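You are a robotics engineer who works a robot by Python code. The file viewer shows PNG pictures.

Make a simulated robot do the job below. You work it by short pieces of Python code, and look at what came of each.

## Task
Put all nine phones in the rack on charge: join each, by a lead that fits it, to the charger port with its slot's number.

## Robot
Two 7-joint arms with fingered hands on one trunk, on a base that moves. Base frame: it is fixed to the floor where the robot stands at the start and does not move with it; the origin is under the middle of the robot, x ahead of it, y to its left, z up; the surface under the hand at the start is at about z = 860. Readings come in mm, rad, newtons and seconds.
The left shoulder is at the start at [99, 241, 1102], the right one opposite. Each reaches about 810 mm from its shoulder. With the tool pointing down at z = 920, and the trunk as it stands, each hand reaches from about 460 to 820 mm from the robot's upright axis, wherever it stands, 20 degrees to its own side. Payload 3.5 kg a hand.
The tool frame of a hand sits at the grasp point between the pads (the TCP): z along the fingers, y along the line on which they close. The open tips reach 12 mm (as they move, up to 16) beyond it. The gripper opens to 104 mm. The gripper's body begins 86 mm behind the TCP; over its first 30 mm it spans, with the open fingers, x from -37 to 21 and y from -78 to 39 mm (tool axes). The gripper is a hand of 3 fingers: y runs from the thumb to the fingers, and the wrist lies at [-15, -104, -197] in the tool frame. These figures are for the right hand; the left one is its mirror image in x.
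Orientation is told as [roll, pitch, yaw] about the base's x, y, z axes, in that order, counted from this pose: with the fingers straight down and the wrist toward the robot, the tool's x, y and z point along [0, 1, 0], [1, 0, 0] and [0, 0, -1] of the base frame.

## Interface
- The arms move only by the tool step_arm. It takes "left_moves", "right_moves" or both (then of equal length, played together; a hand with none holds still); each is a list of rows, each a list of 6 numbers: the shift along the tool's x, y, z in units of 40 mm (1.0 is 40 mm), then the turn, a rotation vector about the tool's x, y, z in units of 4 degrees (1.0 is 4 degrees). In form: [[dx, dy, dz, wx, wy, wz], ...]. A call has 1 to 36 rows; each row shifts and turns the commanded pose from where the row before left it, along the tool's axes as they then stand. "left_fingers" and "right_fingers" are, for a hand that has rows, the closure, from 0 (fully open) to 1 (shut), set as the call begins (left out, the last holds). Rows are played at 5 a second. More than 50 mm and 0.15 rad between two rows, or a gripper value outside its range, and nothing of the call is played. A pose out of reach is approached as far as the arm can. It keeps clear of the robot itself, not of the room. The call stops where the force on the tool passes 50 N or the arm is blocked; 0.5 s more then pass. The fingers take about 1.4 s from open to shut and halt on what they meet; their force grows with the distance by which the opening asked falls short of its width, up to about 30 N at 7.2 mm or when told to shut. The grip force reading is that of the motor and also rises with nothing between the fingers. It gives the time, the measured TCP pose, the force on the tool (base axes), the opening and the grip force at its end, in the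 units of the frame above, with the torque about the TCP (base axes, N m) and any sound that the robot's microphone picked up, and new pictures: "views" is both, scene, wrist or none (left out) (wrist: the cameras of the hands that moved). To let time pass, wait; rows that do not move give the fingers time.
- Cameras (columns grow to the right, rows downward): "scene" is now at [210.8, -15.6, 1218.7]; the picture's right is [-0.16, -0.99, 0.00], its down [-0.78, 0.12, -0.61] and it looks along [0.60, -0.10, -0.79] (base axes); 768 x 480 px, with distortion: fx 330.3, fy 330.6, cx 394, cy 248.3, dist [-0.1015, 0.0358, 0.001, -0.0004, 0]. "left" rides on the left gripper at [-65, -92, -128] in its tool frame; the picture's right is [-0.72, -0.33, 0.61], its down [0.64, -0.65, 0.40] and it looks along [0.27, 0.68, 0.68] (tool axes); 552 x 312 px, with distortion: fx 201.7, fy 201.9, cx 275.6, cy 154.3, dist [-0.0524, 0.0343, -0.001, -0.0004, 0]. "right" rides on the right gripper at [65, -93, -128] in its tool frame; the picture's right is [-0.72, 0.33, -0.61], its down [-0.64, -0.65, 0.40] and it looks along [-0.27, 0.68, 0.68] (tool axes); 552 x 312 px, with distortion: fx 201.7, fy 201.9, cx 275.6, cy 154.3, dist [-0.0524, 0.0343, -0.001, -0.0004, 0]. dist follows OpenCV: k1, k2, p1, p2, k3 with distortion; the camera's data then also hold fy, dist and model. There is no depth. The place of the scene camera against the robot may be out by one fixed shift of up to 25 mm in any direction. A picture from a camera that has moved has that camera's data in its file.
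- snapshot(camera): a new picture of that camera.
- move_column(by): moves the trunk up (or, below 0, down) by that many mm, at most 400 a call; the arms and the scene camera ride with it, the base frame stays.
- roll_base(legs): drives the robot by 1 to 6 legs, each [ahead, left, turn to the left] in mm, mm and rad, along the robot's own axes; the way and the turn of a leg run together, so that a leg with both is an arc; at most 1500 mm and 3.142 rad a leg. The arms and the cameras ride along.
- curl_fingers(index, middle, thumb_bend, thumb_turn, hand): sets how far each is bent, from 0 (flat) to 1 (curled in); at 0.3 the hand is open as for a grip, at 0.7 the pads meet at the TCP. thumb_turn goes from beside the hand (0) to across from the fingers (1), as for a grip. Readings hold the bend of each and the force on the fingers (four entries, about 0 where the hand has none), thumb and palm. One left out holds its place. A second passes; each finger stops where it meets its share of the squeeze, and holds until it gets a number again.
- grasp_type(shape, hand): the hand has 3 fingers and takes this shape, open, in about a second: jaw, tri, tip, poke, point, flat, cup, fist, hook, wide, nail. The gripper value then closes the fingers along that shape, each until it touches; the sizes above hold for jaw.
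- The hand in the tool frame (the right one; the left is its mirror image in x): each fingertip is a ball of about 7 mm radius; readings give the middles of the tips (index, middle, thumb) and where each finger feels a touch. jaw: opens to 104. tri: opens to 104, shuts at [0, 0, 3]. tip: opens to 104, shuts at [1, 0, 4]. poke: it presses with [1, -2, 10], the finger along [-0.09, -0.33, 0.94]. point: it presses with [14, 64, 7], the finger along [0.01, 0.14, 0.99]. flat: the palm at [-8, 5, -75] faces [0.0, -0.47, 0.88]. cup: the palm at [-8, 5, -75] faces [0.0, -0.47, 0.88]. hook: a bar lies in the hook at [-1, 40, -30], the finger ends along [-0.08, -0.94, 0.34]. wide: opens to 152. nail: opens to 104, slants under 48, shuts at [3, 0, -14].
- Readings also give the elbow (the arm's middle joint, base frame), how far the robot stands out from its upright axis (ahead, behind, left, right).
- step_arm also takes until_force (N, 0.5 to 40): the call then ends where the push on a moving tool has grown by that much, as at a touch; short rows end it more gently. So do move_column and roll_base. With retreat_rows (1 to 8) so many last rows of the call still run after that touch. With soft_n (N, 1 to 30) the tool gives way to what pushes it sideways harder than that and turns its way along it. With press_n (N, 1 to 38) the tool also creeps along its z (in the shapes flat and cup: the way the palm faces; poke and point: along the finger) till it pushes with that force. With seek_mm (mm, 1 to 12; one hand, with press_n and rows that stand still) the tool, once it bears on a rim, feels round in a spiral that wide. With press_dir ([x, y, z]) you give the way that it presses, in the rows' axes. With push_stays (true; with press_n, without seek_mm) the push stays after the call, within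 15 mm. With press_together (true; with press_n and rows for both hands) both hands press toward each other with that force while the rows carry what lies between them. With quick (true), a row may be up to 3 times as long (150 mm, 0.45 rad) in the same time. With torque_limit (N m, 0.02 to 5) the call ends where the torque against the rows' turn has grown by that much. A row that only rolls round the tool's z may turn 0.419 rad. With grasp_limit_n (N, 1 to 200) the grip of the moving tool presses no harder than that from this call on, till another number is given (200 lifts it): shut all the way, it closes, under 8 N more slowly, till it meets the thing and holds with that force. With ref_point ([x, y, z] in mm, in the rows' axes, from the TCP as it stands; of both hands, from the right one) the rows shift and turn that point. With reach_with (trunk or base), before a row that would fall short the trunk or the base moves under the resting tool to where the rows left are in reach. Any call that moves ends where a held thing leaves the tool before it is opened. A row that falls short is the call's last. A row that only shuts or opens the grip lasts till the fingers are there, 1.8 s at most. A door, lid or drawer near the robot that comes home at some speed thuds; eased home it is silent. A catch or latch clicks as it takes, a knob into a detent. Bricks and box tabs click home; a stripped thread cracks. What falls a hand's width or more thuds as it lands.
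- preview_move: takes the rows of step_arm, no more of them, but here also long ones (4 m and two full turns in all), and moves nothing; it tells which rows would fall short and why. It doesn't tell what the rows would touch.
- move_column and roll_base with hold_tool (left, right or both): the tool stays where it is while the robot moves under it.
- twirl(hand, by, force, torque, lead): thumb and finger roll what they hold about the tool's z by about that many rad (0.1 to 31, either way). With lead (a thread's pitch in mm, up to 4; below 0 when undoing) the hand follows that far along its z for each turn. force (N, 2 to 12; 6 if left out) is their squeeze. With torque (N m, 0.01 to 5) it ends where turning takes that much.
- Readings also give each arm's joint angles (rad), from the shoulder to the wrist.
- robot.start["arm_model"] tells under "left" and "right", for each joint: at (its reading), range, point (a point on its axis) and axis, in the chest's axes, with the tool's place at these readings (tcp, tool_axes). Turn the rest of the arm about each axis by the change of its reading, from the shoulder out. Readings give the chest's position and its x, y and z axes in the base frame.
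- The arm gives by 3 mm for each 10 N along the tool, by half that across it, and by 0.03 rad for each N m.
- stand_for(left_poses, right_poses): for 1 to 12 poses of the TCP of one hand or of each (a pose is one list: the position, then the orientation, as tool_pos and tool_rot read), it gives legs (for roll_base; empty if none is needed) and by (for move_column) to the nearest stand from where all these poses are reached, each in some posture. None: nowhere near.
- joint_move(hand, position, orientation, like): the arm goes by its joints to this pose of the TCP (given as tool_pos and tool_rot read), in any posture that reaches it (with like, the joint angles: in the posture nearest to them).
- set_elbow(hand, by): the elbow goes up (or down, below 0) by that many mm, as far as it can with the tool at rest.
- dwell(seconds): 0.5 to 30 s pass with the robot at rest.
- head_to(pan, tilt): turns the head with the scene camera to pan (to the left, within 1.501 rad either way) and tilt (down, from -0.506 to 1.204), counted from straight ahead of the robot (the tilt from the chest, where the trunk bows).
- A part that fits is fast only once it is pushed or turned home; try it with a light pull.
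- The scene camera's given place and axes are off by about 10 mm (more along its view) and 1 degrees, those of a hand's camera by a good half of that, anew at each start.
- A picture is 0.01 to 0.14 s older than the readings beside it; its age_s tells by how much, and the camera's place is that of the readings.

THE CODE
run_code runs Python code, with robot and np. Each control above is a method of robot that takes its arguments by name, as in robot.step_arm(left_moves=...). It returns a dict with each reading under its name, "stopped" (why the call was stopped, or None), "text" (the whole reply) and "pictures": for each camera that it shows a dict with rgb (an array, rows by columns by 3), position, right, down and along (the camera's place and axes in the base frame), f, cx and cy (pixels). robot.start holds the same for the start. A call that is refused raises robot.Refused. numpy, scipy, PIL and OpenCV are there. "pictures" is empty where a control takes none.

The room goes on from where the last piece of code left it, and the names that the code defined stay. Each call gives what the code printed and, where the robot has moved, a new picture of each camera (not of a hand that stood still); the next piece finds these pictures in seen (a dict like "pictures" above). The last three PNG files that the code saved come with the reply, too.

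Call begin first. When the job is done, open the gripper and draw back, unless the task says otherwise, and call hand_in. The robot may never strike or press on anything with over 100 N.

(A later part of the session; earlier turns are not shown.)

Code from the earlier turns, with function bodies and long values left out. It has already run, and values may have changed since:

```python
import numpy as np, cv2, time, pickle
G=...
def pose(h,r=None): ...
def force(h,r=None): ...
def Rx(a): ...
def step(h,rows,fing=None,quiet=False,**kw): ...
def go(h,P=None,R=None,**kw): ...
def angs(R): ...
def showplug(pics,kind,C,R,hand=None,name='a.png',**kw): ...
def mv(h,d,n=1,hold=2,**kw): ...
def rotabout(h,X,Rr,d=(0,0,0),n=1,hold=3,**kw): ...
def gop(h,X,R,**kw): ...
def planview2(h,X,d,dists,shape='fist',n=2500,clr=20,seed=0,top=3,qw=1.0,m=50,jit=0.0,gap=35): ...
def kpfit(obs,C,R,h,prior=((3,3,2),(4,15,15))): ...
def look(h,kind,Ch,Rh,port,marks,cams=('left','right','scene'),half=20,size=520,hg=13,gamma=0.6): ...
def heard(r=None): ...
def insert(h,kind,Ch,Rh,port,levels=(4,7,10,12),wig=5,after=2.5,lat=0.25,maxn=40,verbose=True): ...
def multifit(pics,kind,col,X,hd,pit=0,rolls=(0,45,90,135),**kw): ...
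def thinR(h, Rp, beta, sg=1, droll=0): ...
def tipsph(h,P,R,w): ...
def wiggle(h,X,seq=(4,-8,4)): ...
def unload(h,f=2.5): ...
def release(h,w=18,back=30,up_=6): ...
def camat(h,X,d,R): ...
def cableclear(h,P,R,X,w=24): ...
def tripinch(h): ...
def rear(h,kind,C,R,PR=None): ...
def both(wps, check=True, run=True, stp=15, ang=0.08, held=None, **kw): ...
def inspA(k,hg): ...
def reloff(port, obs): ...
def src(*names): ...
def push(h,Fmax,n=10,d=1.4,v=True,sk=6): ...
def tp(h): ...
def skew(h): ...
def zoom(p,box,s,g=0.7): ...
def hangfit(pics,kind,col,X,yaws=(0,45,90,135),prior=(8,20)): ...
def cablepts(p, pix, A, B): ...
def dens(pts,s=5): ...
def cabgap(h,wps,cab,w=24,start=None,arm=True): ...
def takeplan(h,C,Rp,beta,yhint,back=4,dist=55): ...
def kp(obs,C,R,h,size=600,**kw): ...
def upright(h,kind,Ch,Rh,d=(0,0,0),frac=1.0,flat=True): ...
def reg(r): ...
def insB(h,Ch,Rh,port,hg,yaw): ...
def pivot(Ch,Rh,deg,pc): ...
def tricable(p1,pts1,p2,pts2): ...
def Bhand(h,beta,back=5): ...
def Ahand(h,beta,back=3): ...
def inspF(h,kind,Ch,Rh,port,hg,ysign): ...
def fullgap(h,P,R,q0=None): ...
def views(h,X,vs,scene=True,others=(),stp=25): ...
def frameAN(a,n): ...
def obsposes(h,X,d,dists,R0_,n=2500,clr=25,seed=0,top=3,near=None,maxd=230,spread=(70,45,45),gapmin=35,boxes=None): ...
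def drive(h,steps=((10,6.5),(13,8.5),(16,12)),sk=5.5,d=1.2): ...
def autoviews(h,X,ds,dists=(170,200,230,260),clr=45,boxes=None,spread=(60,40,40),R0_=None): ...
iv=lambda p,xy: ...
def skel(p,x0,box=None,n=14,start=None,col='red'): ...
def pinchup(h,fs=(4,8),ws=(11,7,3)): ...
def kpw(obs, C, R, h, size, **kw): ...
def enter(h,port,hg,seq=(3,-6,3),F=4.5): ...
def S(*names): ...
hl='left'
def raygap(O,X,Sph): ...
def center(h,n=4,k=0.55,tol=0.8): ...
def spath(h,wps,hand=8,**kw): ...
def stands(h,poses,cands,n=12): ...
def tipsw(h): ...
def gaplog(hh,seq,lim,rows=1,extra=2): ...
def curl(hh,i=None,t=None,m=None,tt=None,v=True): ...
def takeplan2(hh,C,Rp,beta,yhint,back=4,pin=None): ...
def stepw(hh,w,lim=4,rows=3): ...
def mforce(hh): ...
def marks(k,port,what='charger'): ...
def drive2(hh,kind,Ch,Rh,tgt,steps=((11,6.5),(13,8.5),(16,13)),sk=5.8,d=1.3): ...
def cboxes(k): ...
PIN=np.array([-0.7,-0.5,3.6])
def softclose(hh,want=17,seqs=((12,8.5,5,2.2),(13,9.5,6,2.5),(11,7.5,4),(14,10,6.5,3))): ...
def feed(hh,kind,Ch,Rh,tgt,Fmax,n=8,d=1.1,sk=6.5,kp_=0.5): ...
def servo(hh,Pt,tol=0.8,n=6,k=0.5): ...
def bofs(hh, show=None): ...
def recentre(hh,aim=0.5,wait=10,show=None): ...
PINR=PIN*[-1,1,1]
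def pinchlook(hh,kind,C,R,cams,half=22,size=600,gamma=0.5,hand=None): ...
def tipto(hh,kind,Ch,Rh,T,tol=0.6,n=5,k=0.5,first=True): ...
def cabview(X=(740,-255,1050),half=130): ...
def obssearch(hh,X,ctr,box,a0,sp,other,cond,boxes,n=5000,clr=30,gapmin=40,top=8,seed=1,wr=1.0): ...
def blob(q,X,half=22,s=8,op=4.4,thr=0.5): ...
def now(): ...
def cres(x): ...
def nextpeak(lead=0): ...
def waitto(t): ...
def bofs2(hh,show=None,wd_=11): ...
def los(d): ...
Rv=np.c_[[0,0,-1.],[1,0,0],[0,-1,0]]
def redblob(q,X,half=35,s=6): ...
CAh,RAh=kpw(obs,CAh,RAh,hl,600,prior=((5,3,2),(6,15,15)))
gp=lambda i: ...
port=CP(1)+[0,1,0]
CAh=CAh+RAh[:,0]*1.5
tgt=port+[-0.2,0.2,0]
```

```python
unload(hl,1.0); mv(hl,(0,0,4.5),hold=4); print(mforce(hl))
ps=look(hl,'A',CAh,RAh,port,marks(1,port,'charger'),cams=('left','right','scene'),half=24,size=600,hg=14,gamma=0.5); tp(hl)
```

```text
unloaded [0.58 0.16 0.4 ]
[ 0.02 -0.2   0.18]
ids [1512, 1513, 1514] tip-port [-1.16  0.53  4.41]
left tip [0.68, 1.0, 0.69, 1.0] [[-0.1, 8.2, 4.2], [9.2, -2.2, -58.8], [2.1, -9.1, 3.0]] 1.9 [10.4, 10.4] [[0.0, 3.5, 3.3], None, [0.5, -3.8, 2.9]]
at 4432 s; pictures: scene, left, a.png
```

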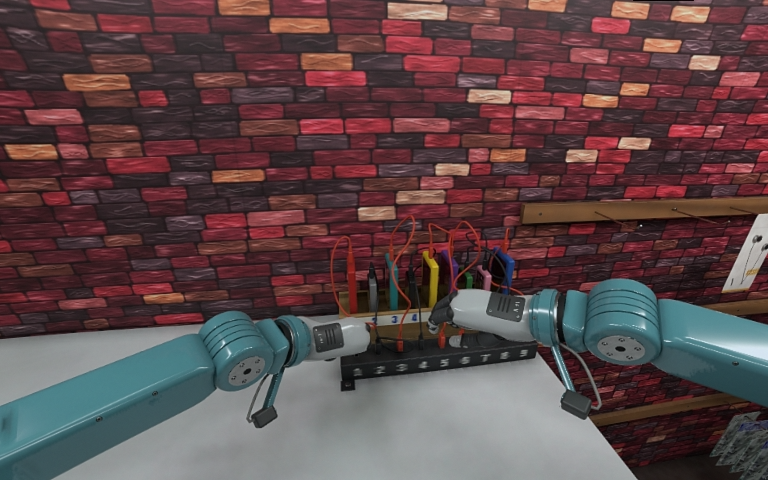

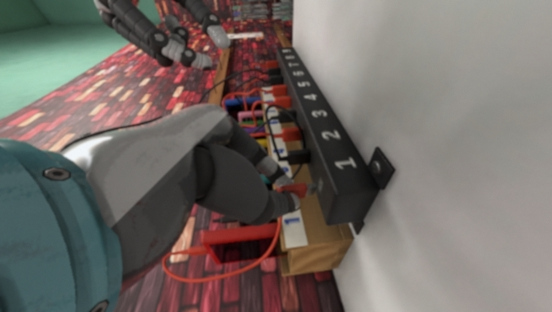

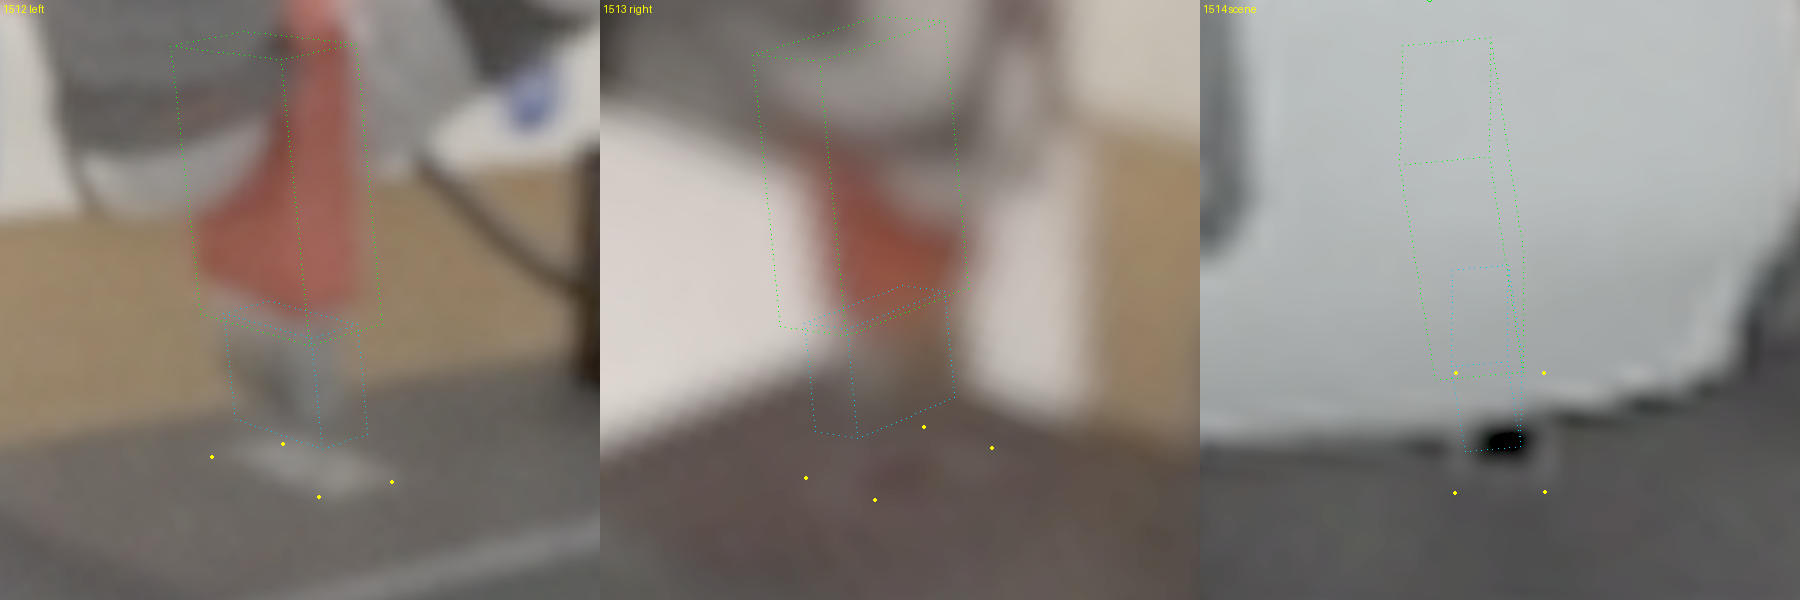

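```python
obs=[(ps[0],(322,425),(20,-6,0)),(ps[0],(218,385),(20,6,2.25)),(ps[0],(328,310),(11,-7.5,0)),(ps[0],(198,275),(11,7.5,3.5)),(ps[0],(352,25),(-11,-7.5,-3.5)),
(ps[1],(830,325),(11,-7.5,3.5)),(ps[1],(880,340),(11,-7.5,-3.5)),(ps[1],(970,295),(11,7.5,-3.5)),(ps[1],(812,180),(-1,-7.5,3.5))]
CAh,RAh=kpw(obs,CAh,RAh,hl,600,prior=((4,3,2),(4,10,10)))
showplug(ps[:2],'A',CAh,RAh,hl,half=24,size=600,gamma=0.5,name='b.png')
p1=inspF(hl,'A',CAh,RAh,port,6,-1); print(angs(p1[1]),angs(pose(hl)[1]))
go(hl,*p1,stp=3,until_force=3); tipto(hl,'A',CAh,RAh,port+[0,0,3.5],first=False,tol=0.5)
ps=look(hl,'A',CAh,RAh,port,marks(1,port,'charger'),cams=('left','right'),half=20,size=600,hg=9,gamma=0.5)
```

```text
kp change [-0.4  2.7  1.6 -1.2  3.8  0.8] rms 0.63 C [-3.3  0.3  8.3] a [-0.754, -0.16, 0.637]
world axes [[0.013, -0.054, -0.998], [1.0, 0.014, 0.012], [0.013, -0.998, 0.054]]
[-81.33  48.98 -14.1 ] [-76.92  49.08 -18.92]
t4432 l P[ 696.9 -141.1  930.6] F[ 0.3 -0.3  0.5] w1.9 ff(10.4, 0.0, 10.4) | stops so far: 1 err 1.3 mm 0.6 deg
tip err [ 0.4 -0.3 -0.3] [-0.5 -0.1  0.5]
ids [1515, 1516] tip-port [ 0.44 -0.28  3.17]
at 4440 s; pictures: scene, b.png, a.png
```

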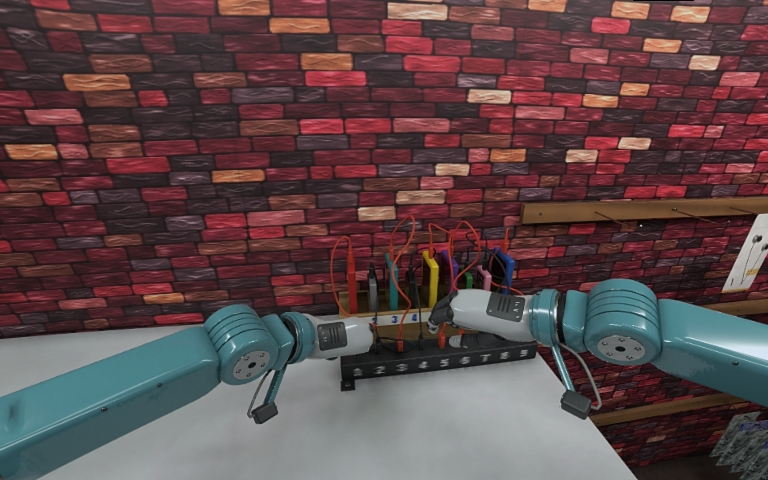

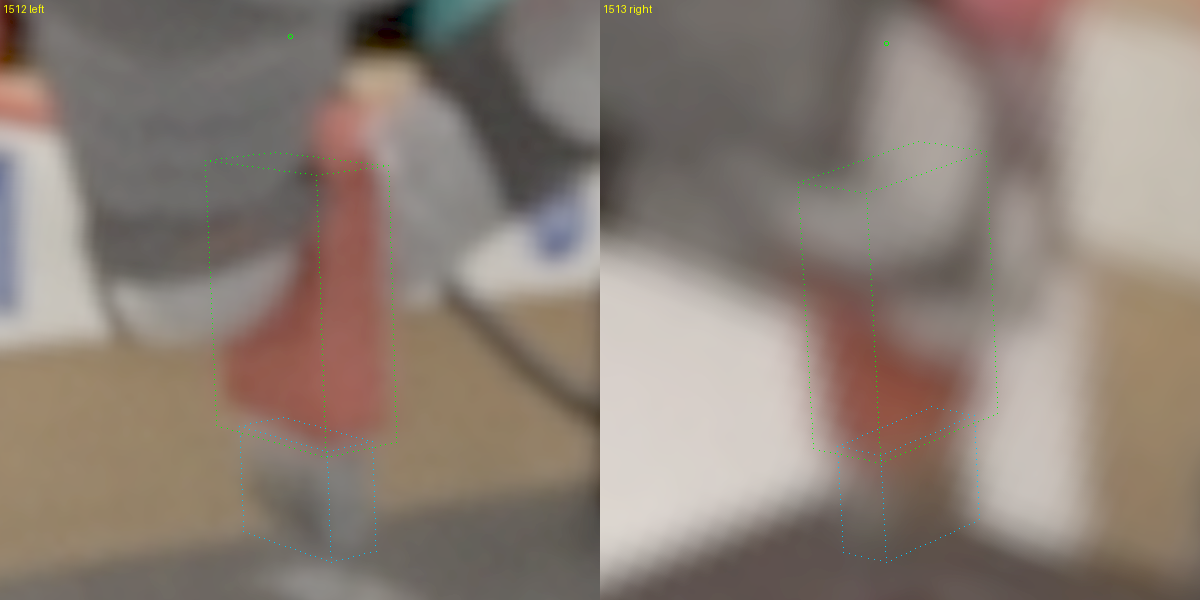

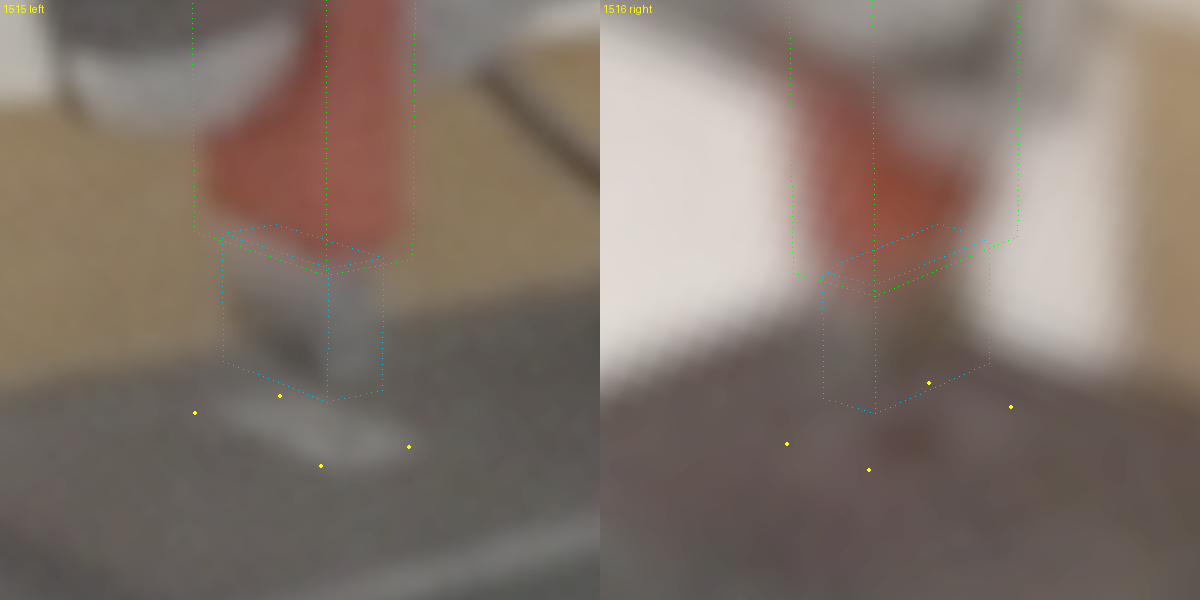

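```python
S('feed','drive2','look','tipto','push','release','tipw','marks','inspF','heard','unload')
print(port, CAh, RAh)
print(pose(hl))
```

```text
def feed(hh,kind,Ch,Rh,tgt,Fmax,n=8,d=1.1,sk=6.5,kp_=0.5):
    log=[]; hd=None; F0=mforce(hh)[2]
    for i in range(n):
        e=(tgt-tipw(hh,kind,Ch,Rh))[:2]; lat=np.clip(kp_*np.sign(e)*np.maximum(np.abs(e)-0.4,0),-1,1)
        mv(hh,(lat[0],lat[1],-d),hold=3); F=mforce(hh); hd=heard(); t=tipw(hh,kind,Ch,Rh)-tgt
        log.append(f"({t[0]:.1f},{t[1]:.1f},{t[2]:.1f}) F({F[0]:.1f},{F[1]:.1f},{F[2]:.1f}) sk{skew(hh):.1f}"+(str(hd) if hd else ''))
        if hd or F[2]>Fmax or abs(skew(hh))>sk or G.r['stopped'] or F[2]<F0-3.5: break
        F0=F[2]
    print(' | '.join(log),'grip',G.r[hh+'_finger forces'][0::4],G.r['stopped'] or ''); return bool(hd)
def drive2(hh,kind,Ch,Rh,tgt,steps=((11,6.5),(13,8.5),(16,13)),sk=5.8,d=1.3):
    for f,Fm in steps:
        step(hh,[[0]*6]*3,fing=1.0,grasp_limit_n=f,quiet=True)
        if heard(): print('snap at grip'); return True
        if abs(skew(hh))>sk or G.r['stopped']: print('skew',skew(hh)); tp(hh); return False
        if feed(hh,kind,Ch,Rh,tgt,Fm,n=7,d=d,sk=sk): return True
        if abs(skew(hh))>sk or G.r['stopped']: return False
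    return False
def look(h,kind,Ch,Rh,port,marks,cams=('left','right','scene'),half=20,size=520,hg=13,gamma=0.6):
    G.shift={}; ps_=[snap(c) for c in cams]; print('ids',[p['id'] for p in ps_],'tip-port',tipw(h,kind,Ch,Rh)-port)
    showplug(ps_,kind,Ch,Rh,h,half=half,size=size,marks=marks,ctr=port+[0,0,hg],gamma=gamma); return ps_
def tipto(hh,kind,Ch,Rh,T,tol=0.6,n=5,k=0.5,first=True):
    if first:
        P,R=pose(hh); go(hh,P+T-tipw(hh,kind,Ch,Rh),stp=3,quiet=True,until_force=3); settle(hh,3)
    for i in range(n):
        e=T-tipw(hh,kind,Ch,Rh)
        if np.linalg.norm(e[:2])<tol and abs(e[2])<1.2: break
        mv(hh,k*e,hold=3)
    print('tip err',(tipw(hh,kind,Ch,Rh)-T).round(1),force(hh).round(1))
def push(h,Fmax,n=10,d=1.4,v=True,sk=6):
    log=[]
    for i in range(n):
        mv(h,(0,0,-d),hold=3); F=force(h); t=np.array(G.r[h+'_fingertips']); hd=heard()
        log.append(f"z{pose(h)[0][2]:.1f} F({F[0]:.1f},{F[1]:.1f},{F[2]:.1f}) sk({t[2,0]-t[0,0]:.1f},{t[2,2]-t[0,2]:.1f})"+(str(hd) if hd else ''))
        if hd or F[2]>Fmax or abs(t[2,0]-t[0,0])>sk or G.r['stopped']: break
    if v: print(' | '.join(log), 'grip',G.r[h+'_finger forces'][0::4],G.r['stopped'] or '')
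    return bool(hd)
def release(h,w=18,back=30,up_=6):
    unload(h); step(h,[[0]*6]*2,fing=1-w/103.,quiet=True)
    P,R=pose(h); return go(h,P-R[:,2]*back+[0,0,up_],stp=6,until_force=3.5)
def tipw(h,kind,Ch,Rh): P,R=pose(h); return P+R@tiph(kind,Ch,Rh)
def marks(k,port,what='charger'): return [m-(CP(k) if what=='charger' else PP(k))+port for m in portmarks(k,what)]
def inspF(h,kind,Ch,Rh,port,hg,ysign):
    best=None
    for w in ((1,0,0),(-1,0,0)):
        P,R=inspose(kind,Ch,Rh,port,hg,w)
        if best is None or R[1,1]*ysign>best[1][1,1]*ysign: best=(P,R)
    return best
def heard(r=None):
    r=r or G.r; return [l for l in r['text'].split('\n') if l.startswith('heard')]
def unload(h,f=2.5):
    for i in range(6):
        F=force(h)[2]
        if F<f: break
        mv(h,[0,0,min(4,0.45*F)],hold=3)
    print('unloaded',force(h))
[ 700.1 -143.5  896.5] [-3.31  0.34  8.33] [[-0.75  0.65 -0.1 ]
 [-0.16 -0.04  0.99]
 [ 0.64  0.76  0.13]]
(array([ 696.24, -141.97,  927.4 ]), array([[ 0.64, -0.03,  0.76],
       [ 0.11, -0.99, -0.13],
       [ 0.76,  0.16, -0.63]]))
at 4440 s; pictures: none, as the robot has not moved
```

```python
tgt=port+np.array([-0.1,-1.5,0])
tipto(hl,'A',CAh,RAh,tgt+[0,0,2.6],tol=0.4)
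ps=look(hl,'A',CAh,RAh,port,marks(1,port,'charger'),cams=('left','right'),half=18,size=620,hg=6)
```

```text
tip err [ 0.1 -0.2 -0. ] [-0.5 -0.5 -0.9]
ids [1517, 1518] tip-port [ 0.02 -1.74  2.57]
at 4451 s; pictures: scene, a.png
```

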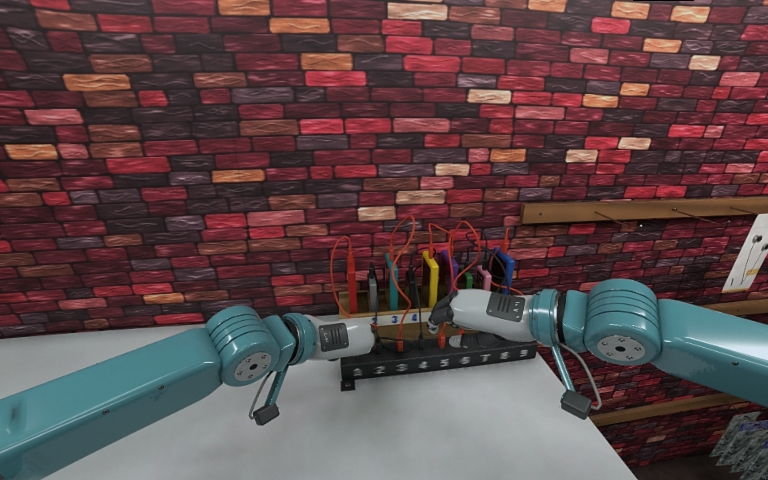

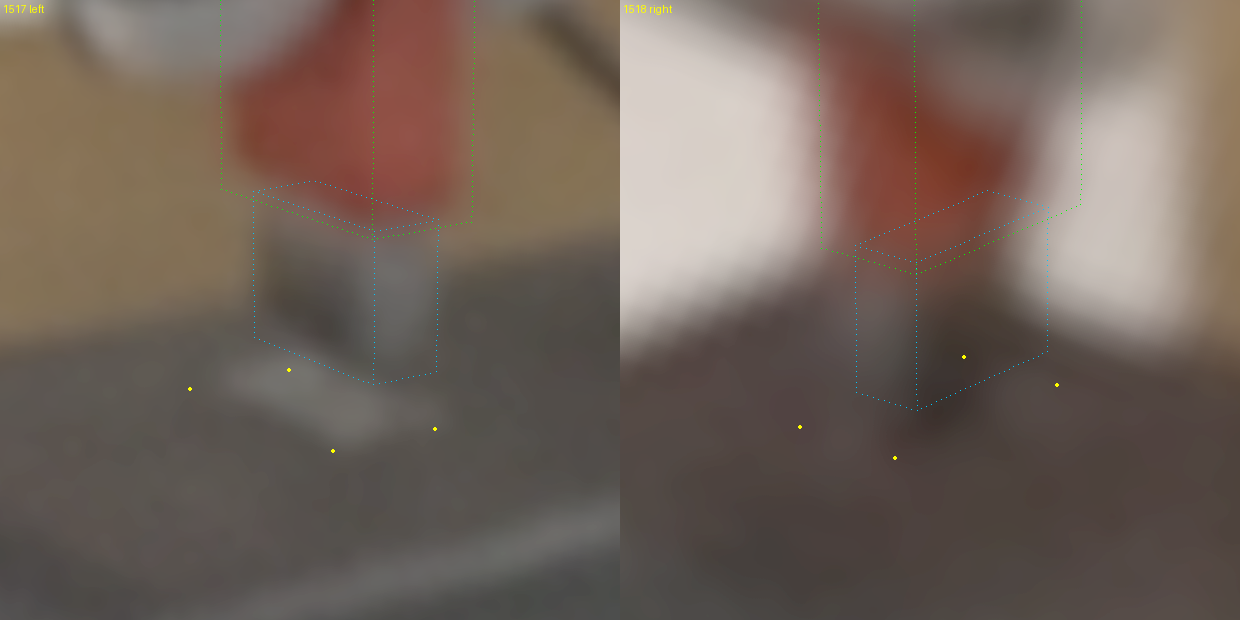

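```python
tgt=port+np.array([0.0,-1.2,0])
ok=feed(hl,'A',CAh,RAh,tgt,4.5,n=8)
ps=look(hl,'A',CAh,RAh,port,marks(1,port,'charger'),cams=('left','right'),half=22,size=620,hg=8,gamma=0.5)
```

```text
(-1.3,0.6,2.8) F(0.2,0.3,0.2) sk-2.2 | (-0.5,0.3,0.5) F(0.1,-0.1,0.2) sk-2.2 | (-0.6,-0.7,-0.6) F(0.0,-0.5,0.2) sk-2.2 | (-0.9,0.1,-1.6) F(-0.0,-0.1,0.6) sk-2.2 | (-0.7,0.7,-2.1) F(-0.2,0.0,2.1) sk-2.2 | (-0.9,-0.6,-3.8) F(-0.3,0.3,2.8) sk-2.2 | (-0.5,-0.8,-4.1) F(-0.6,-0.0,3.9) sk-2.2 | (-0.2,0.0,-3.6) F(-0.9,0.3,3.9) sk-2.2 grip [10.4, 10.5] 
ids [1519, 1520] tip-port [-0.24 -1.15 -3.63]
at 4463 s; pictures: scene, left, a.png
```

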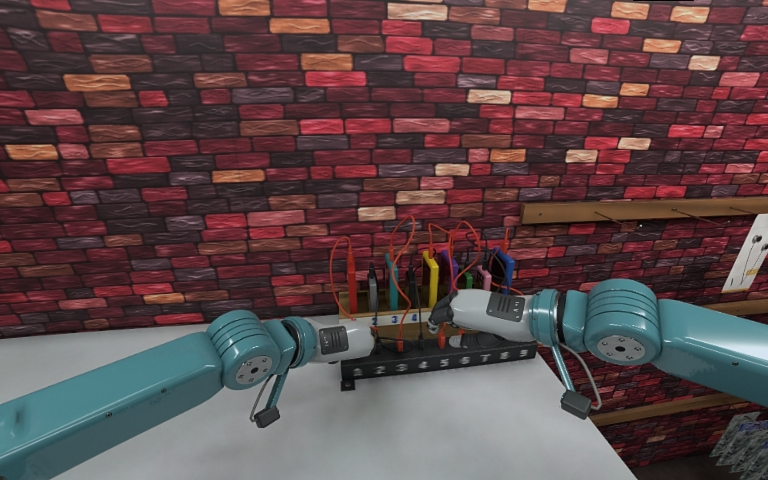

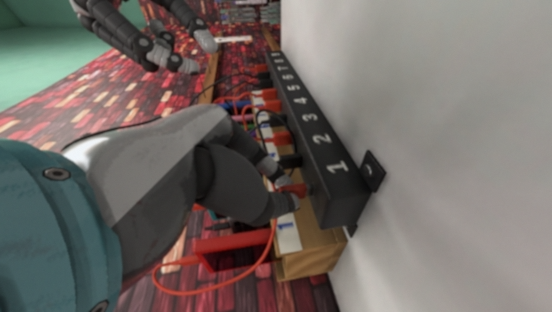

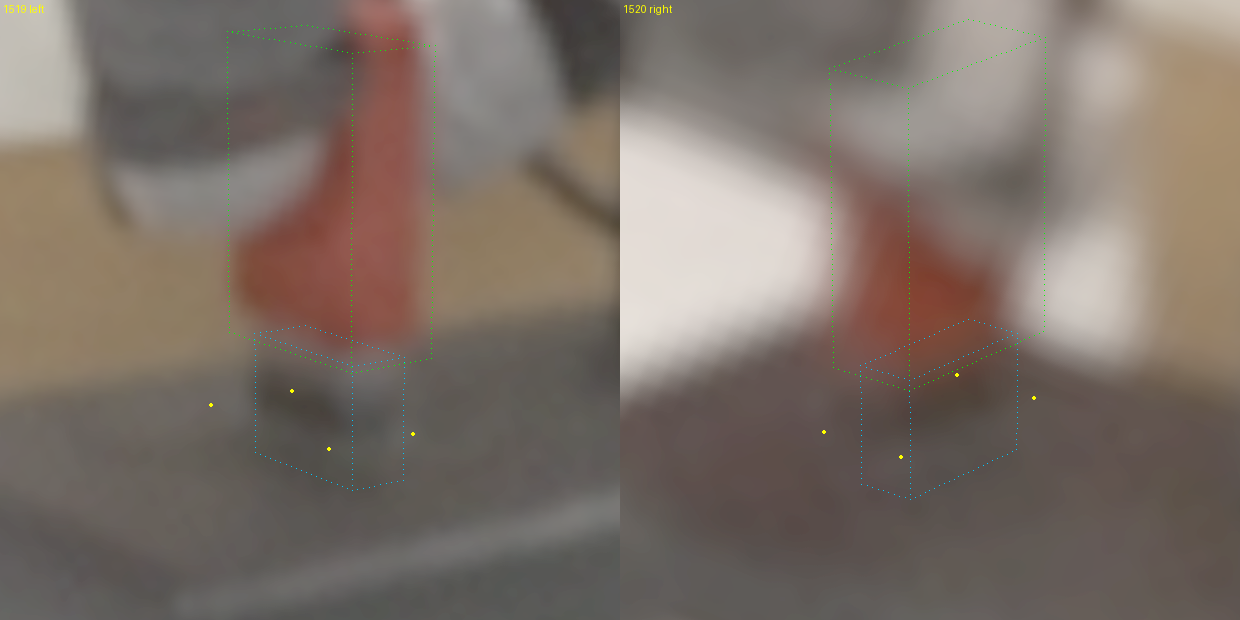

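```python
ok=drive2(hl,'A',CAh,RAh,tgt,steps=((13,8.5),(16,12)))
print(ok)
ps=look(hl,'A',CAh,RAh,port,marks(1,port,'charger'),cams=('left','right'),half=22,size=620,hg=8,gamma=0.5)
```

```text
(-0.7,-1.7,-3.3) F(-0.6,-0.3,5.5) sk-3.0 | (-0.5,-1.7,-3.5) F(-1.0,-0.2,6.3) sk-3.2 | (-0.4,-1.3,-3.8) F(-1.3,-0.9,8.0) sk-3.2 | (0.2,1.2,-6.3) F(-1.1,-1.2,8.5) sk-3.6 | (0.3,0.7,-6.7) F(-1.0,-0.9,9.0) sk-3.6 grip [13.6, 12.5] 
(-0.2,0.3,-7.0) F(-1.1,-1.7,10.1) sk-5.3 | (-0.3,0.7,-8.1) F(-1.4,-1.7,11.6) sk-5.7 | (-0.5,0.6,-8.6) F(-1.6,-0.9,11.6) sk-5.8 | (1.0,-1.0,-9.2) F(-2.7,-1.4,12.6) sk-7.1 grip [16.8, 16.9] 
False
ids [1521, 1522] tip-port [ 0.96 -2.25 -9.17]
at 4472 s; pictures: scene, left, a.png
```

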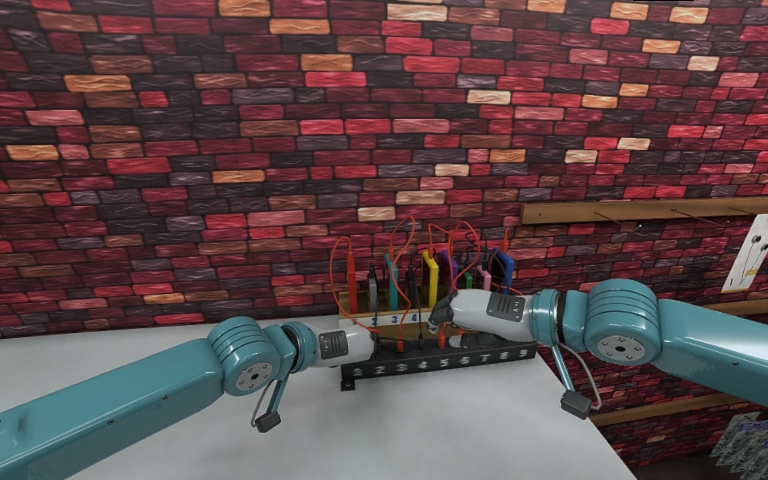

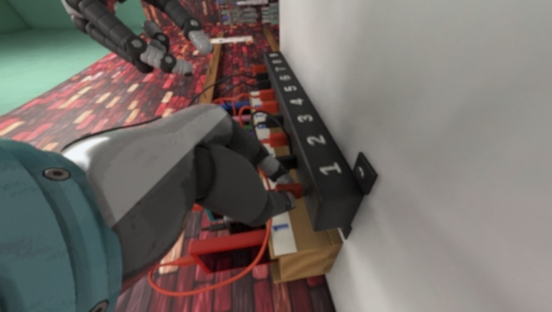

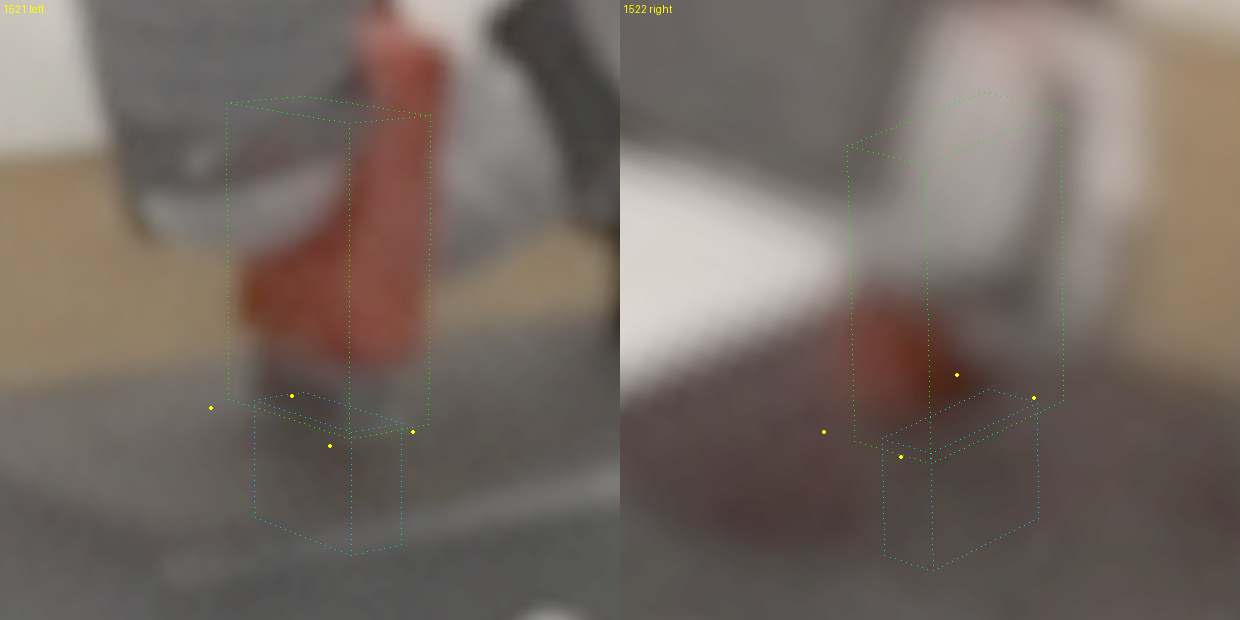

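```python
unload(hl,3.0)
tp(hl); print(skew(hl), force(hl))
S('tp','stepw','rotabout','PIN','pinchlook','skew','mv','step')
ps=look(hl,'A',CAh,RAh,port,marks(1,port,'charger'),cams=('left','right','scene'),half=28,size=520,hg=14,gamma=0.55)
```

```text
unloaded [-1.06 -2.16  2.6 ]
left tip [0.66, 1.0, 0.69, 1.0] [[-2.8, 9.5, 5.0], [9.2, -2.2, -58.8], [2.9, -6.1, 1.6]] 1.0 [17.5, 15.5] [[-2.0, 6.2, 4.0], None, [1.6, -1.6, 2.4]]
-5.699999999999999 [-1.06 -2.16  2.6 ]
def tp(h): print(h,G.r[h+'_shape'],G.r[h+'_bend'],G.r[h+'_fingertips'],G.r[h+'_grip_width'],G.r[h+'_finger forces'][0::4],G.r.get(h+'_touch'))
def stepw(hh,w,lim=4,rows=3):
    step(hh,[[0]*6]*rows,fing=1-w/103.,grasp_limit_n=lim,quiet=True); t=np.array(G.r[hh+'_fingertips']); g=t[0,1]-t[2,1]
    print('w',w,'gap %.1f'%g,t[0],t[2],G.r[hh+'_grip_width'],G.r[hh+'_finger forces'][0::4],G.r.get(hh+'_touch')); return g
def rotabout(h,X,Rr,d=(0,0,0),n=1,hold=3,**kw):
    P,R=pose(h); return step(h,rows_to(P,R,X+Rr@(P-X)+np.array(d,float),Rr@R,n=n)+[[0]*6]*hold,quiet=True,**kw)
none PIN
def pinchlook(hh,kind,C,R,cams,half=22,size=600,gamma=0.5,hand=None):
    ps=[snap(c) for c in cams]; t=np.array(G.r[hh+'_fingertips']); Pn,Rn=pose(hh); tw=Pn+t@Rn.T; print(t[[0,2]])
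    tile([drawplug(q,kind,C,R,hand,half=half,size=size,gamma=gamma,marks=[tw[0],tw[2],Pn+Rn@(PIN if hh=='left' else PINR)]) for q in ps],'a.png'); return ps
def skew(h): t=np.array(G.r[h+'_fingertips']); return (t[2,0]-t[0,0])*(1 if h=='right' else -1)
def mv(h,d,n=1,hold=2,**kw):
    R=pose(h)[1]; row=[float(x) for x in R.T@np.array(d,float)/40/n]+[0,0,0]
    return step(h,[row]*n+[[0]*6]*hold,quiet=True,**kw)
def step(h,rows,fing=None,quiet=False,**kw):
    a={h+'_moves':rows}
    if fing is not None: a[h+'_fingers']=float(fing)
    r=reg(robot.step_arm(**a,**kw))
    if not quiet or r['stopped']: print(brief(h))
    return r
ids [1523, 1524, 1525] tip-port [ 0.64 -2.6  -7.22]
at 4475 s; pictures: scene, a.png
```

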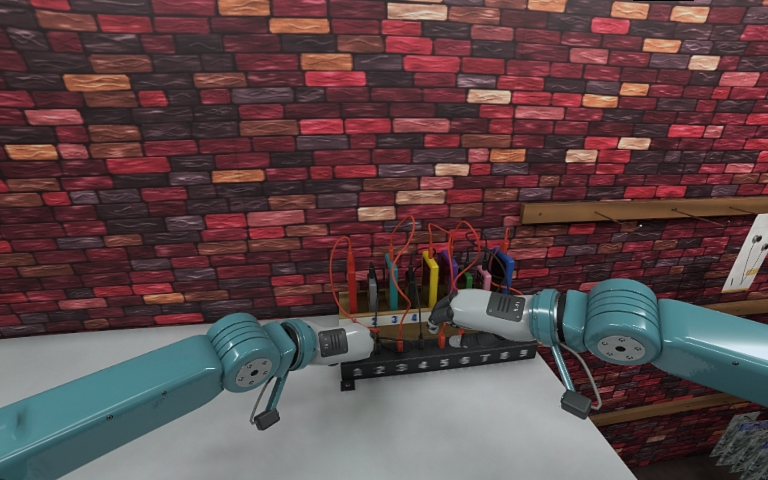

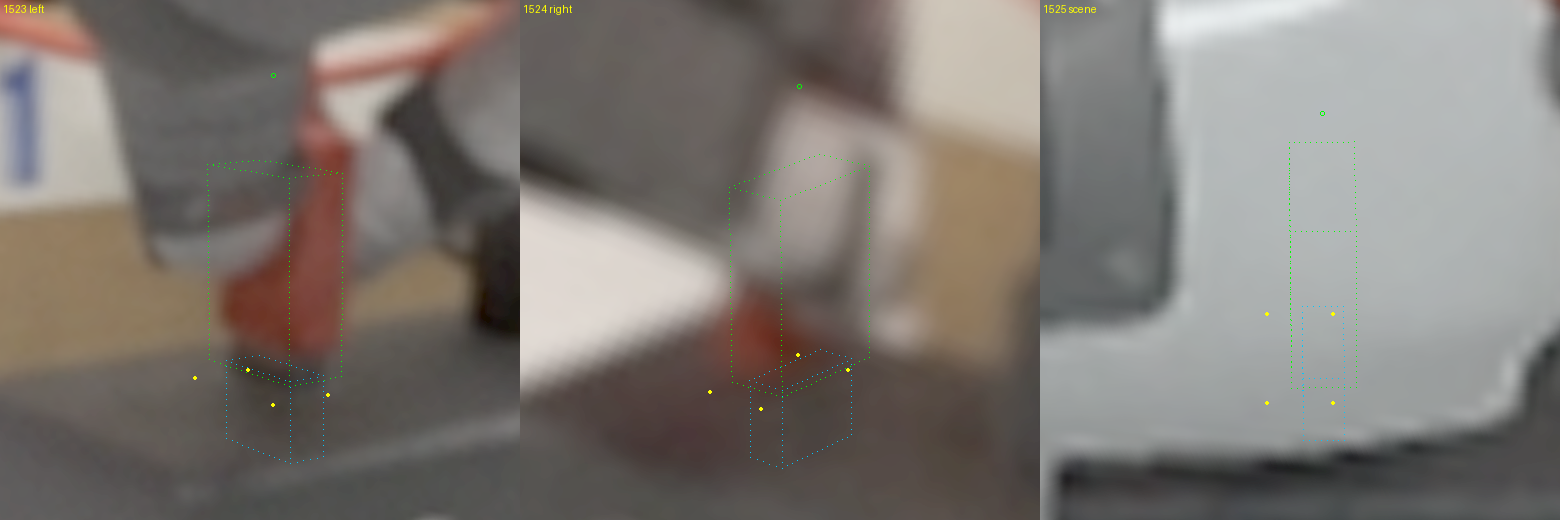

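```python
X=port+np.array([0,-1,-2.])
for i in range(2):
    rotabout(hl,X,Rx(np.radians(-2.8)) if np.allclose(Rx(np.pi/2)@[0,1,0],[0,0,1],atol=1e-6) else Rx(-2.8),n=1,hold=3)
    print(pose(hl)[0],force(hl),skew(hl),heard())
ps=look(hl,'A',CAh,RAh,port,marks(1,port,'charger'),cams=('left','right'),half=24,size=620,hg=12,gamma=0.55)
```

```text
[ 695.4  -142.31  916.3 ] [-1.44 -2.27  3.  ] -5.699999999999999 []
[ 696.19 -141.05  917.8 ] [-0.77 -2.81  3.1 ] -5.699999999999999 []
ids [1526, 1527] tip-port [ 0.41 -2.1  -6.11]
at 4477 s; pictures: scene, left, a.png
```

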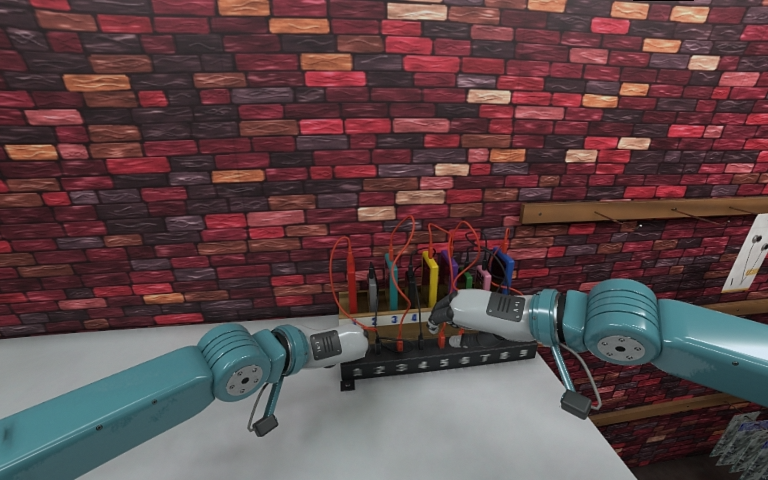

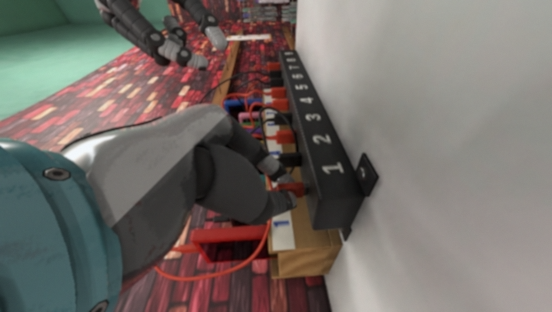

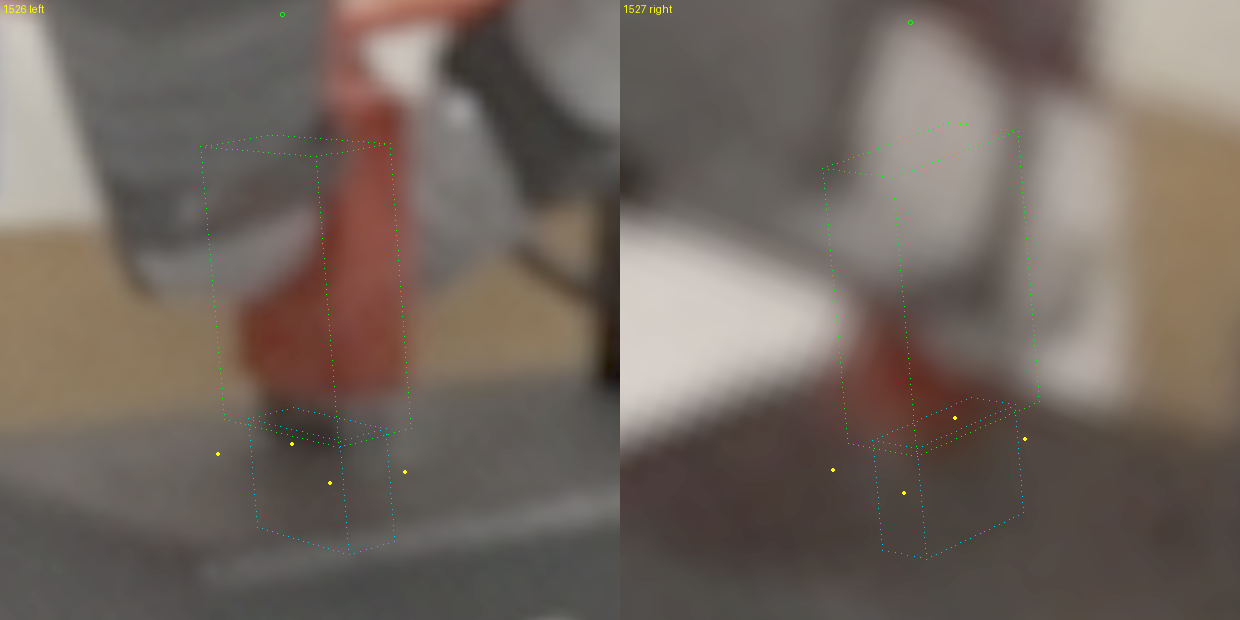

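```python
mv(hl,[0,-0.8,0.8],hold=3); print(force(hl))
print(PIN)
stepw(hl,9,lim=4,rows=4)
P,R=pose(hl); t=np.array(G.r[hl+'_fingertips']); print(P+t@R.T, P+R@PIN, angs(R), force(hl))
CA1=port+np.array([0,-1,4.5+11])
ps=pinchlook(hl,'A',CA1,Rv,('left','right'),half=24,size=620,gamma=0.55)
```

```text
[-0.41 -1.88  3.7 ]
[-0.7 -0.5  3.6]
w 9 gap 25.2 [-1.3 12.   4.2] [  0.2 -13.2   3. ] 8.4 [0.2, 0.0] None
[[ 700.65 -153.61  915.13]
 [ 667.97 -126.89  950.6 ]
 [ 701.31 -128.77  910.5 ]] [ 700.88 -141.31  912.73] [-74.24  48.04 -22.61] [0.48 0.13 0.9 ]
[[ -1.3  12.    4.2]
 [  0.2 -13.2   3. ]]
at 4479 s; pictures: scene, left, a.png
```

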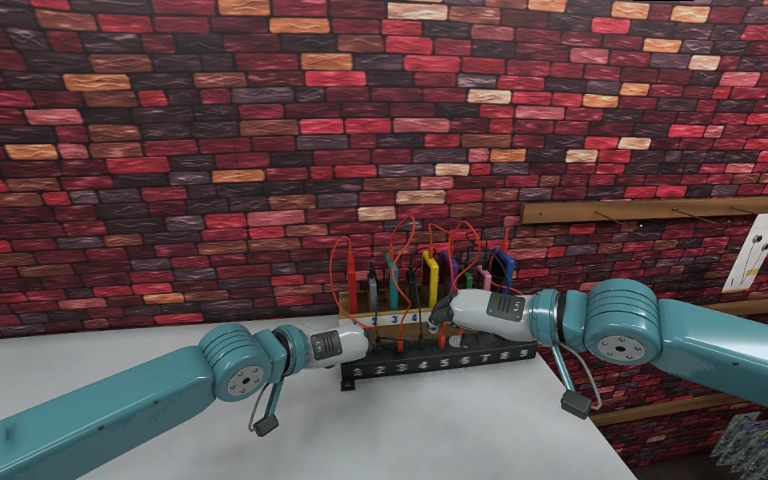

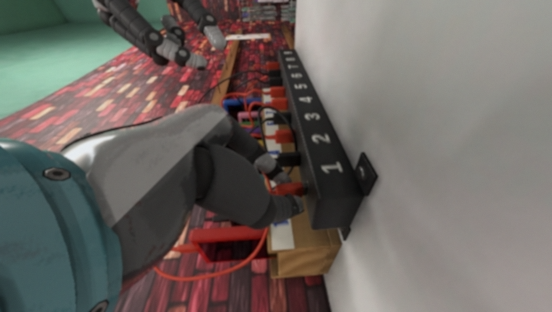

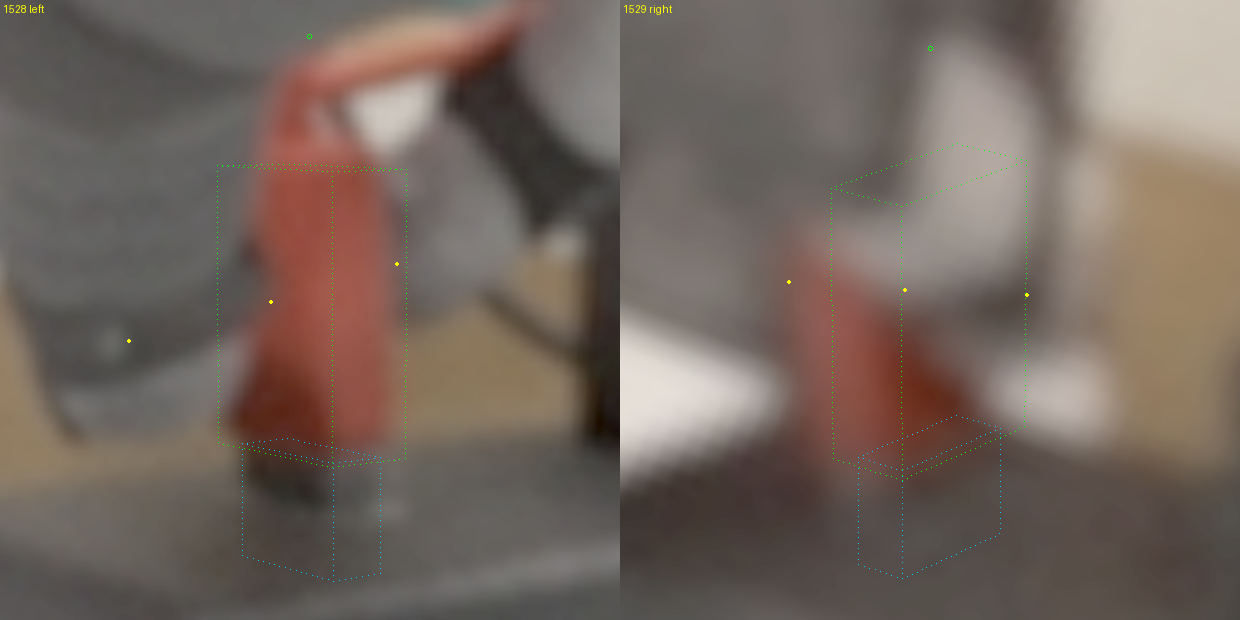

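```python
def pinto(hh,T,tol=0.6,n=6,k=0.6):
    for i in range(n):
        P,R=pose(hh); e=T-(P+R@(PIN if hh=='left' else PINR))
        if np.linalg.norm(e)<tol: break
        mv(hh,k*e,hold=3)
    P,R=pose(hh); print('pinch',P+R@PIN,force(hh),angs(R))
rotabout(hl,CA1,Rx(np.radians(2.0)) if np.allclose(Rx(np.pi/2)@[0,1,0],[0,0,1],atol=1e-6) else Rx(2.0),d=(0,-1.5,0.5),n=1,hold=3)
pinto(hl,np.array([699.8,-144.0,914.5]))
ps=pinchlook(hl,'A',CA1,Rv,('left','right'),half=24,size=620,gamma=0.55)
```

```text
pinch [ 701.44 -144.71  915.02] [-1.11  0.63  0.5 ] [-76.74  48.6  -19.72]
[[ -1.3  12.    4.2]
 [  0.7 -13.1   2.9]]
at 4487 s; pictures: scene, left, a.png
```

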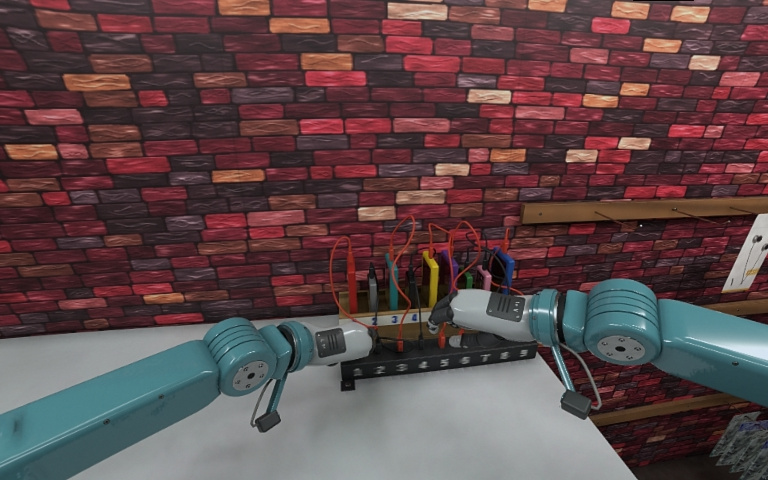

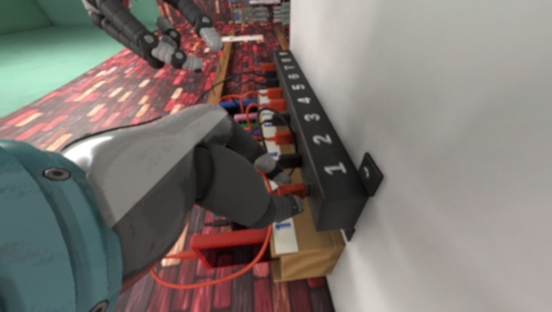

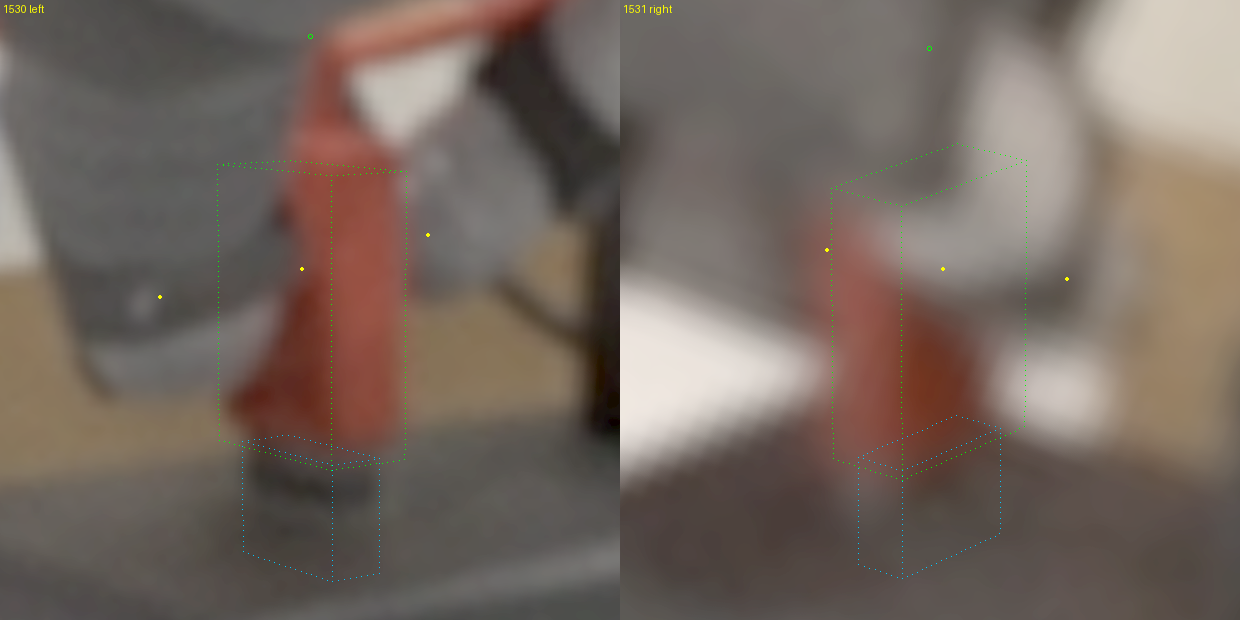

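```python
mv(hl,[-1.5,0.3,0.3],hold=4); P,R=pose(hl); print(P+R@PIN,force(hl))
stepw(hl,5.5,lim=4); stepw(hl,2.2,lim=4)
for f in (7,10):
    step(hl,[[0]*6]*3,fing=1.0,grasp_limit_n=f,quiet=True); tp(hl); print(skew(hl),force(hl),heard())
ps=pinchlook(hl,'A',CA1,Rv,('left','right'),half=24,size=620,gamma=0.55)
```

```text
[ 699.7  -143.32  914.12] [-0.4  -0.42 -0.1 ]
w 5.5 gap 18.9 [-1.2  9.1  4. ] [ 0.6 -9.8  2.8] 5.6 [2.5, 2.4] [[-0.3, 3.6, 3.2], None, [-1.1, -4.3, 4.2]]
w 2.2 gap 18.9 [-1.2  9.1  4. ] [ 0.6 -9.8  2.8] 3.4 [4.2, 4.2] [[0.0, 3.7, 3.1], None, [-0.9, -3.9, 4.3]]
left tip [0.68, 1.0, 0.69, 1.0] [[-1.2, 9.1, 4.0], [9.2, -1.9, -58.0], [0.2, -8.8, 3.5]] 3.3 [6.5, 6.8] [[-0.4, 4.4, 2.6], None, [-1.3, -4.0, 4.1]]
-1.4 [-0.12  0.07  1.  ] []
left tip [0.68, 1.0, 0.68, 1.0] [[-1.2, 9.1, 4.0], [9.2, -1.9, -58.0], [0.2, -8.8, 3.5]] 4.3 [8.9, 9.3] [[-0.7, 3.9, 3.2], None, [0.9, -3.8, 3.2]]
-1.4 [-1.33  0.67 -0.3 ] []
[[-1.2  9.1  4. ]
 [ 0.2 -8.8  3.5]]
at 4492 s; pictures: scene, left, a.png
```

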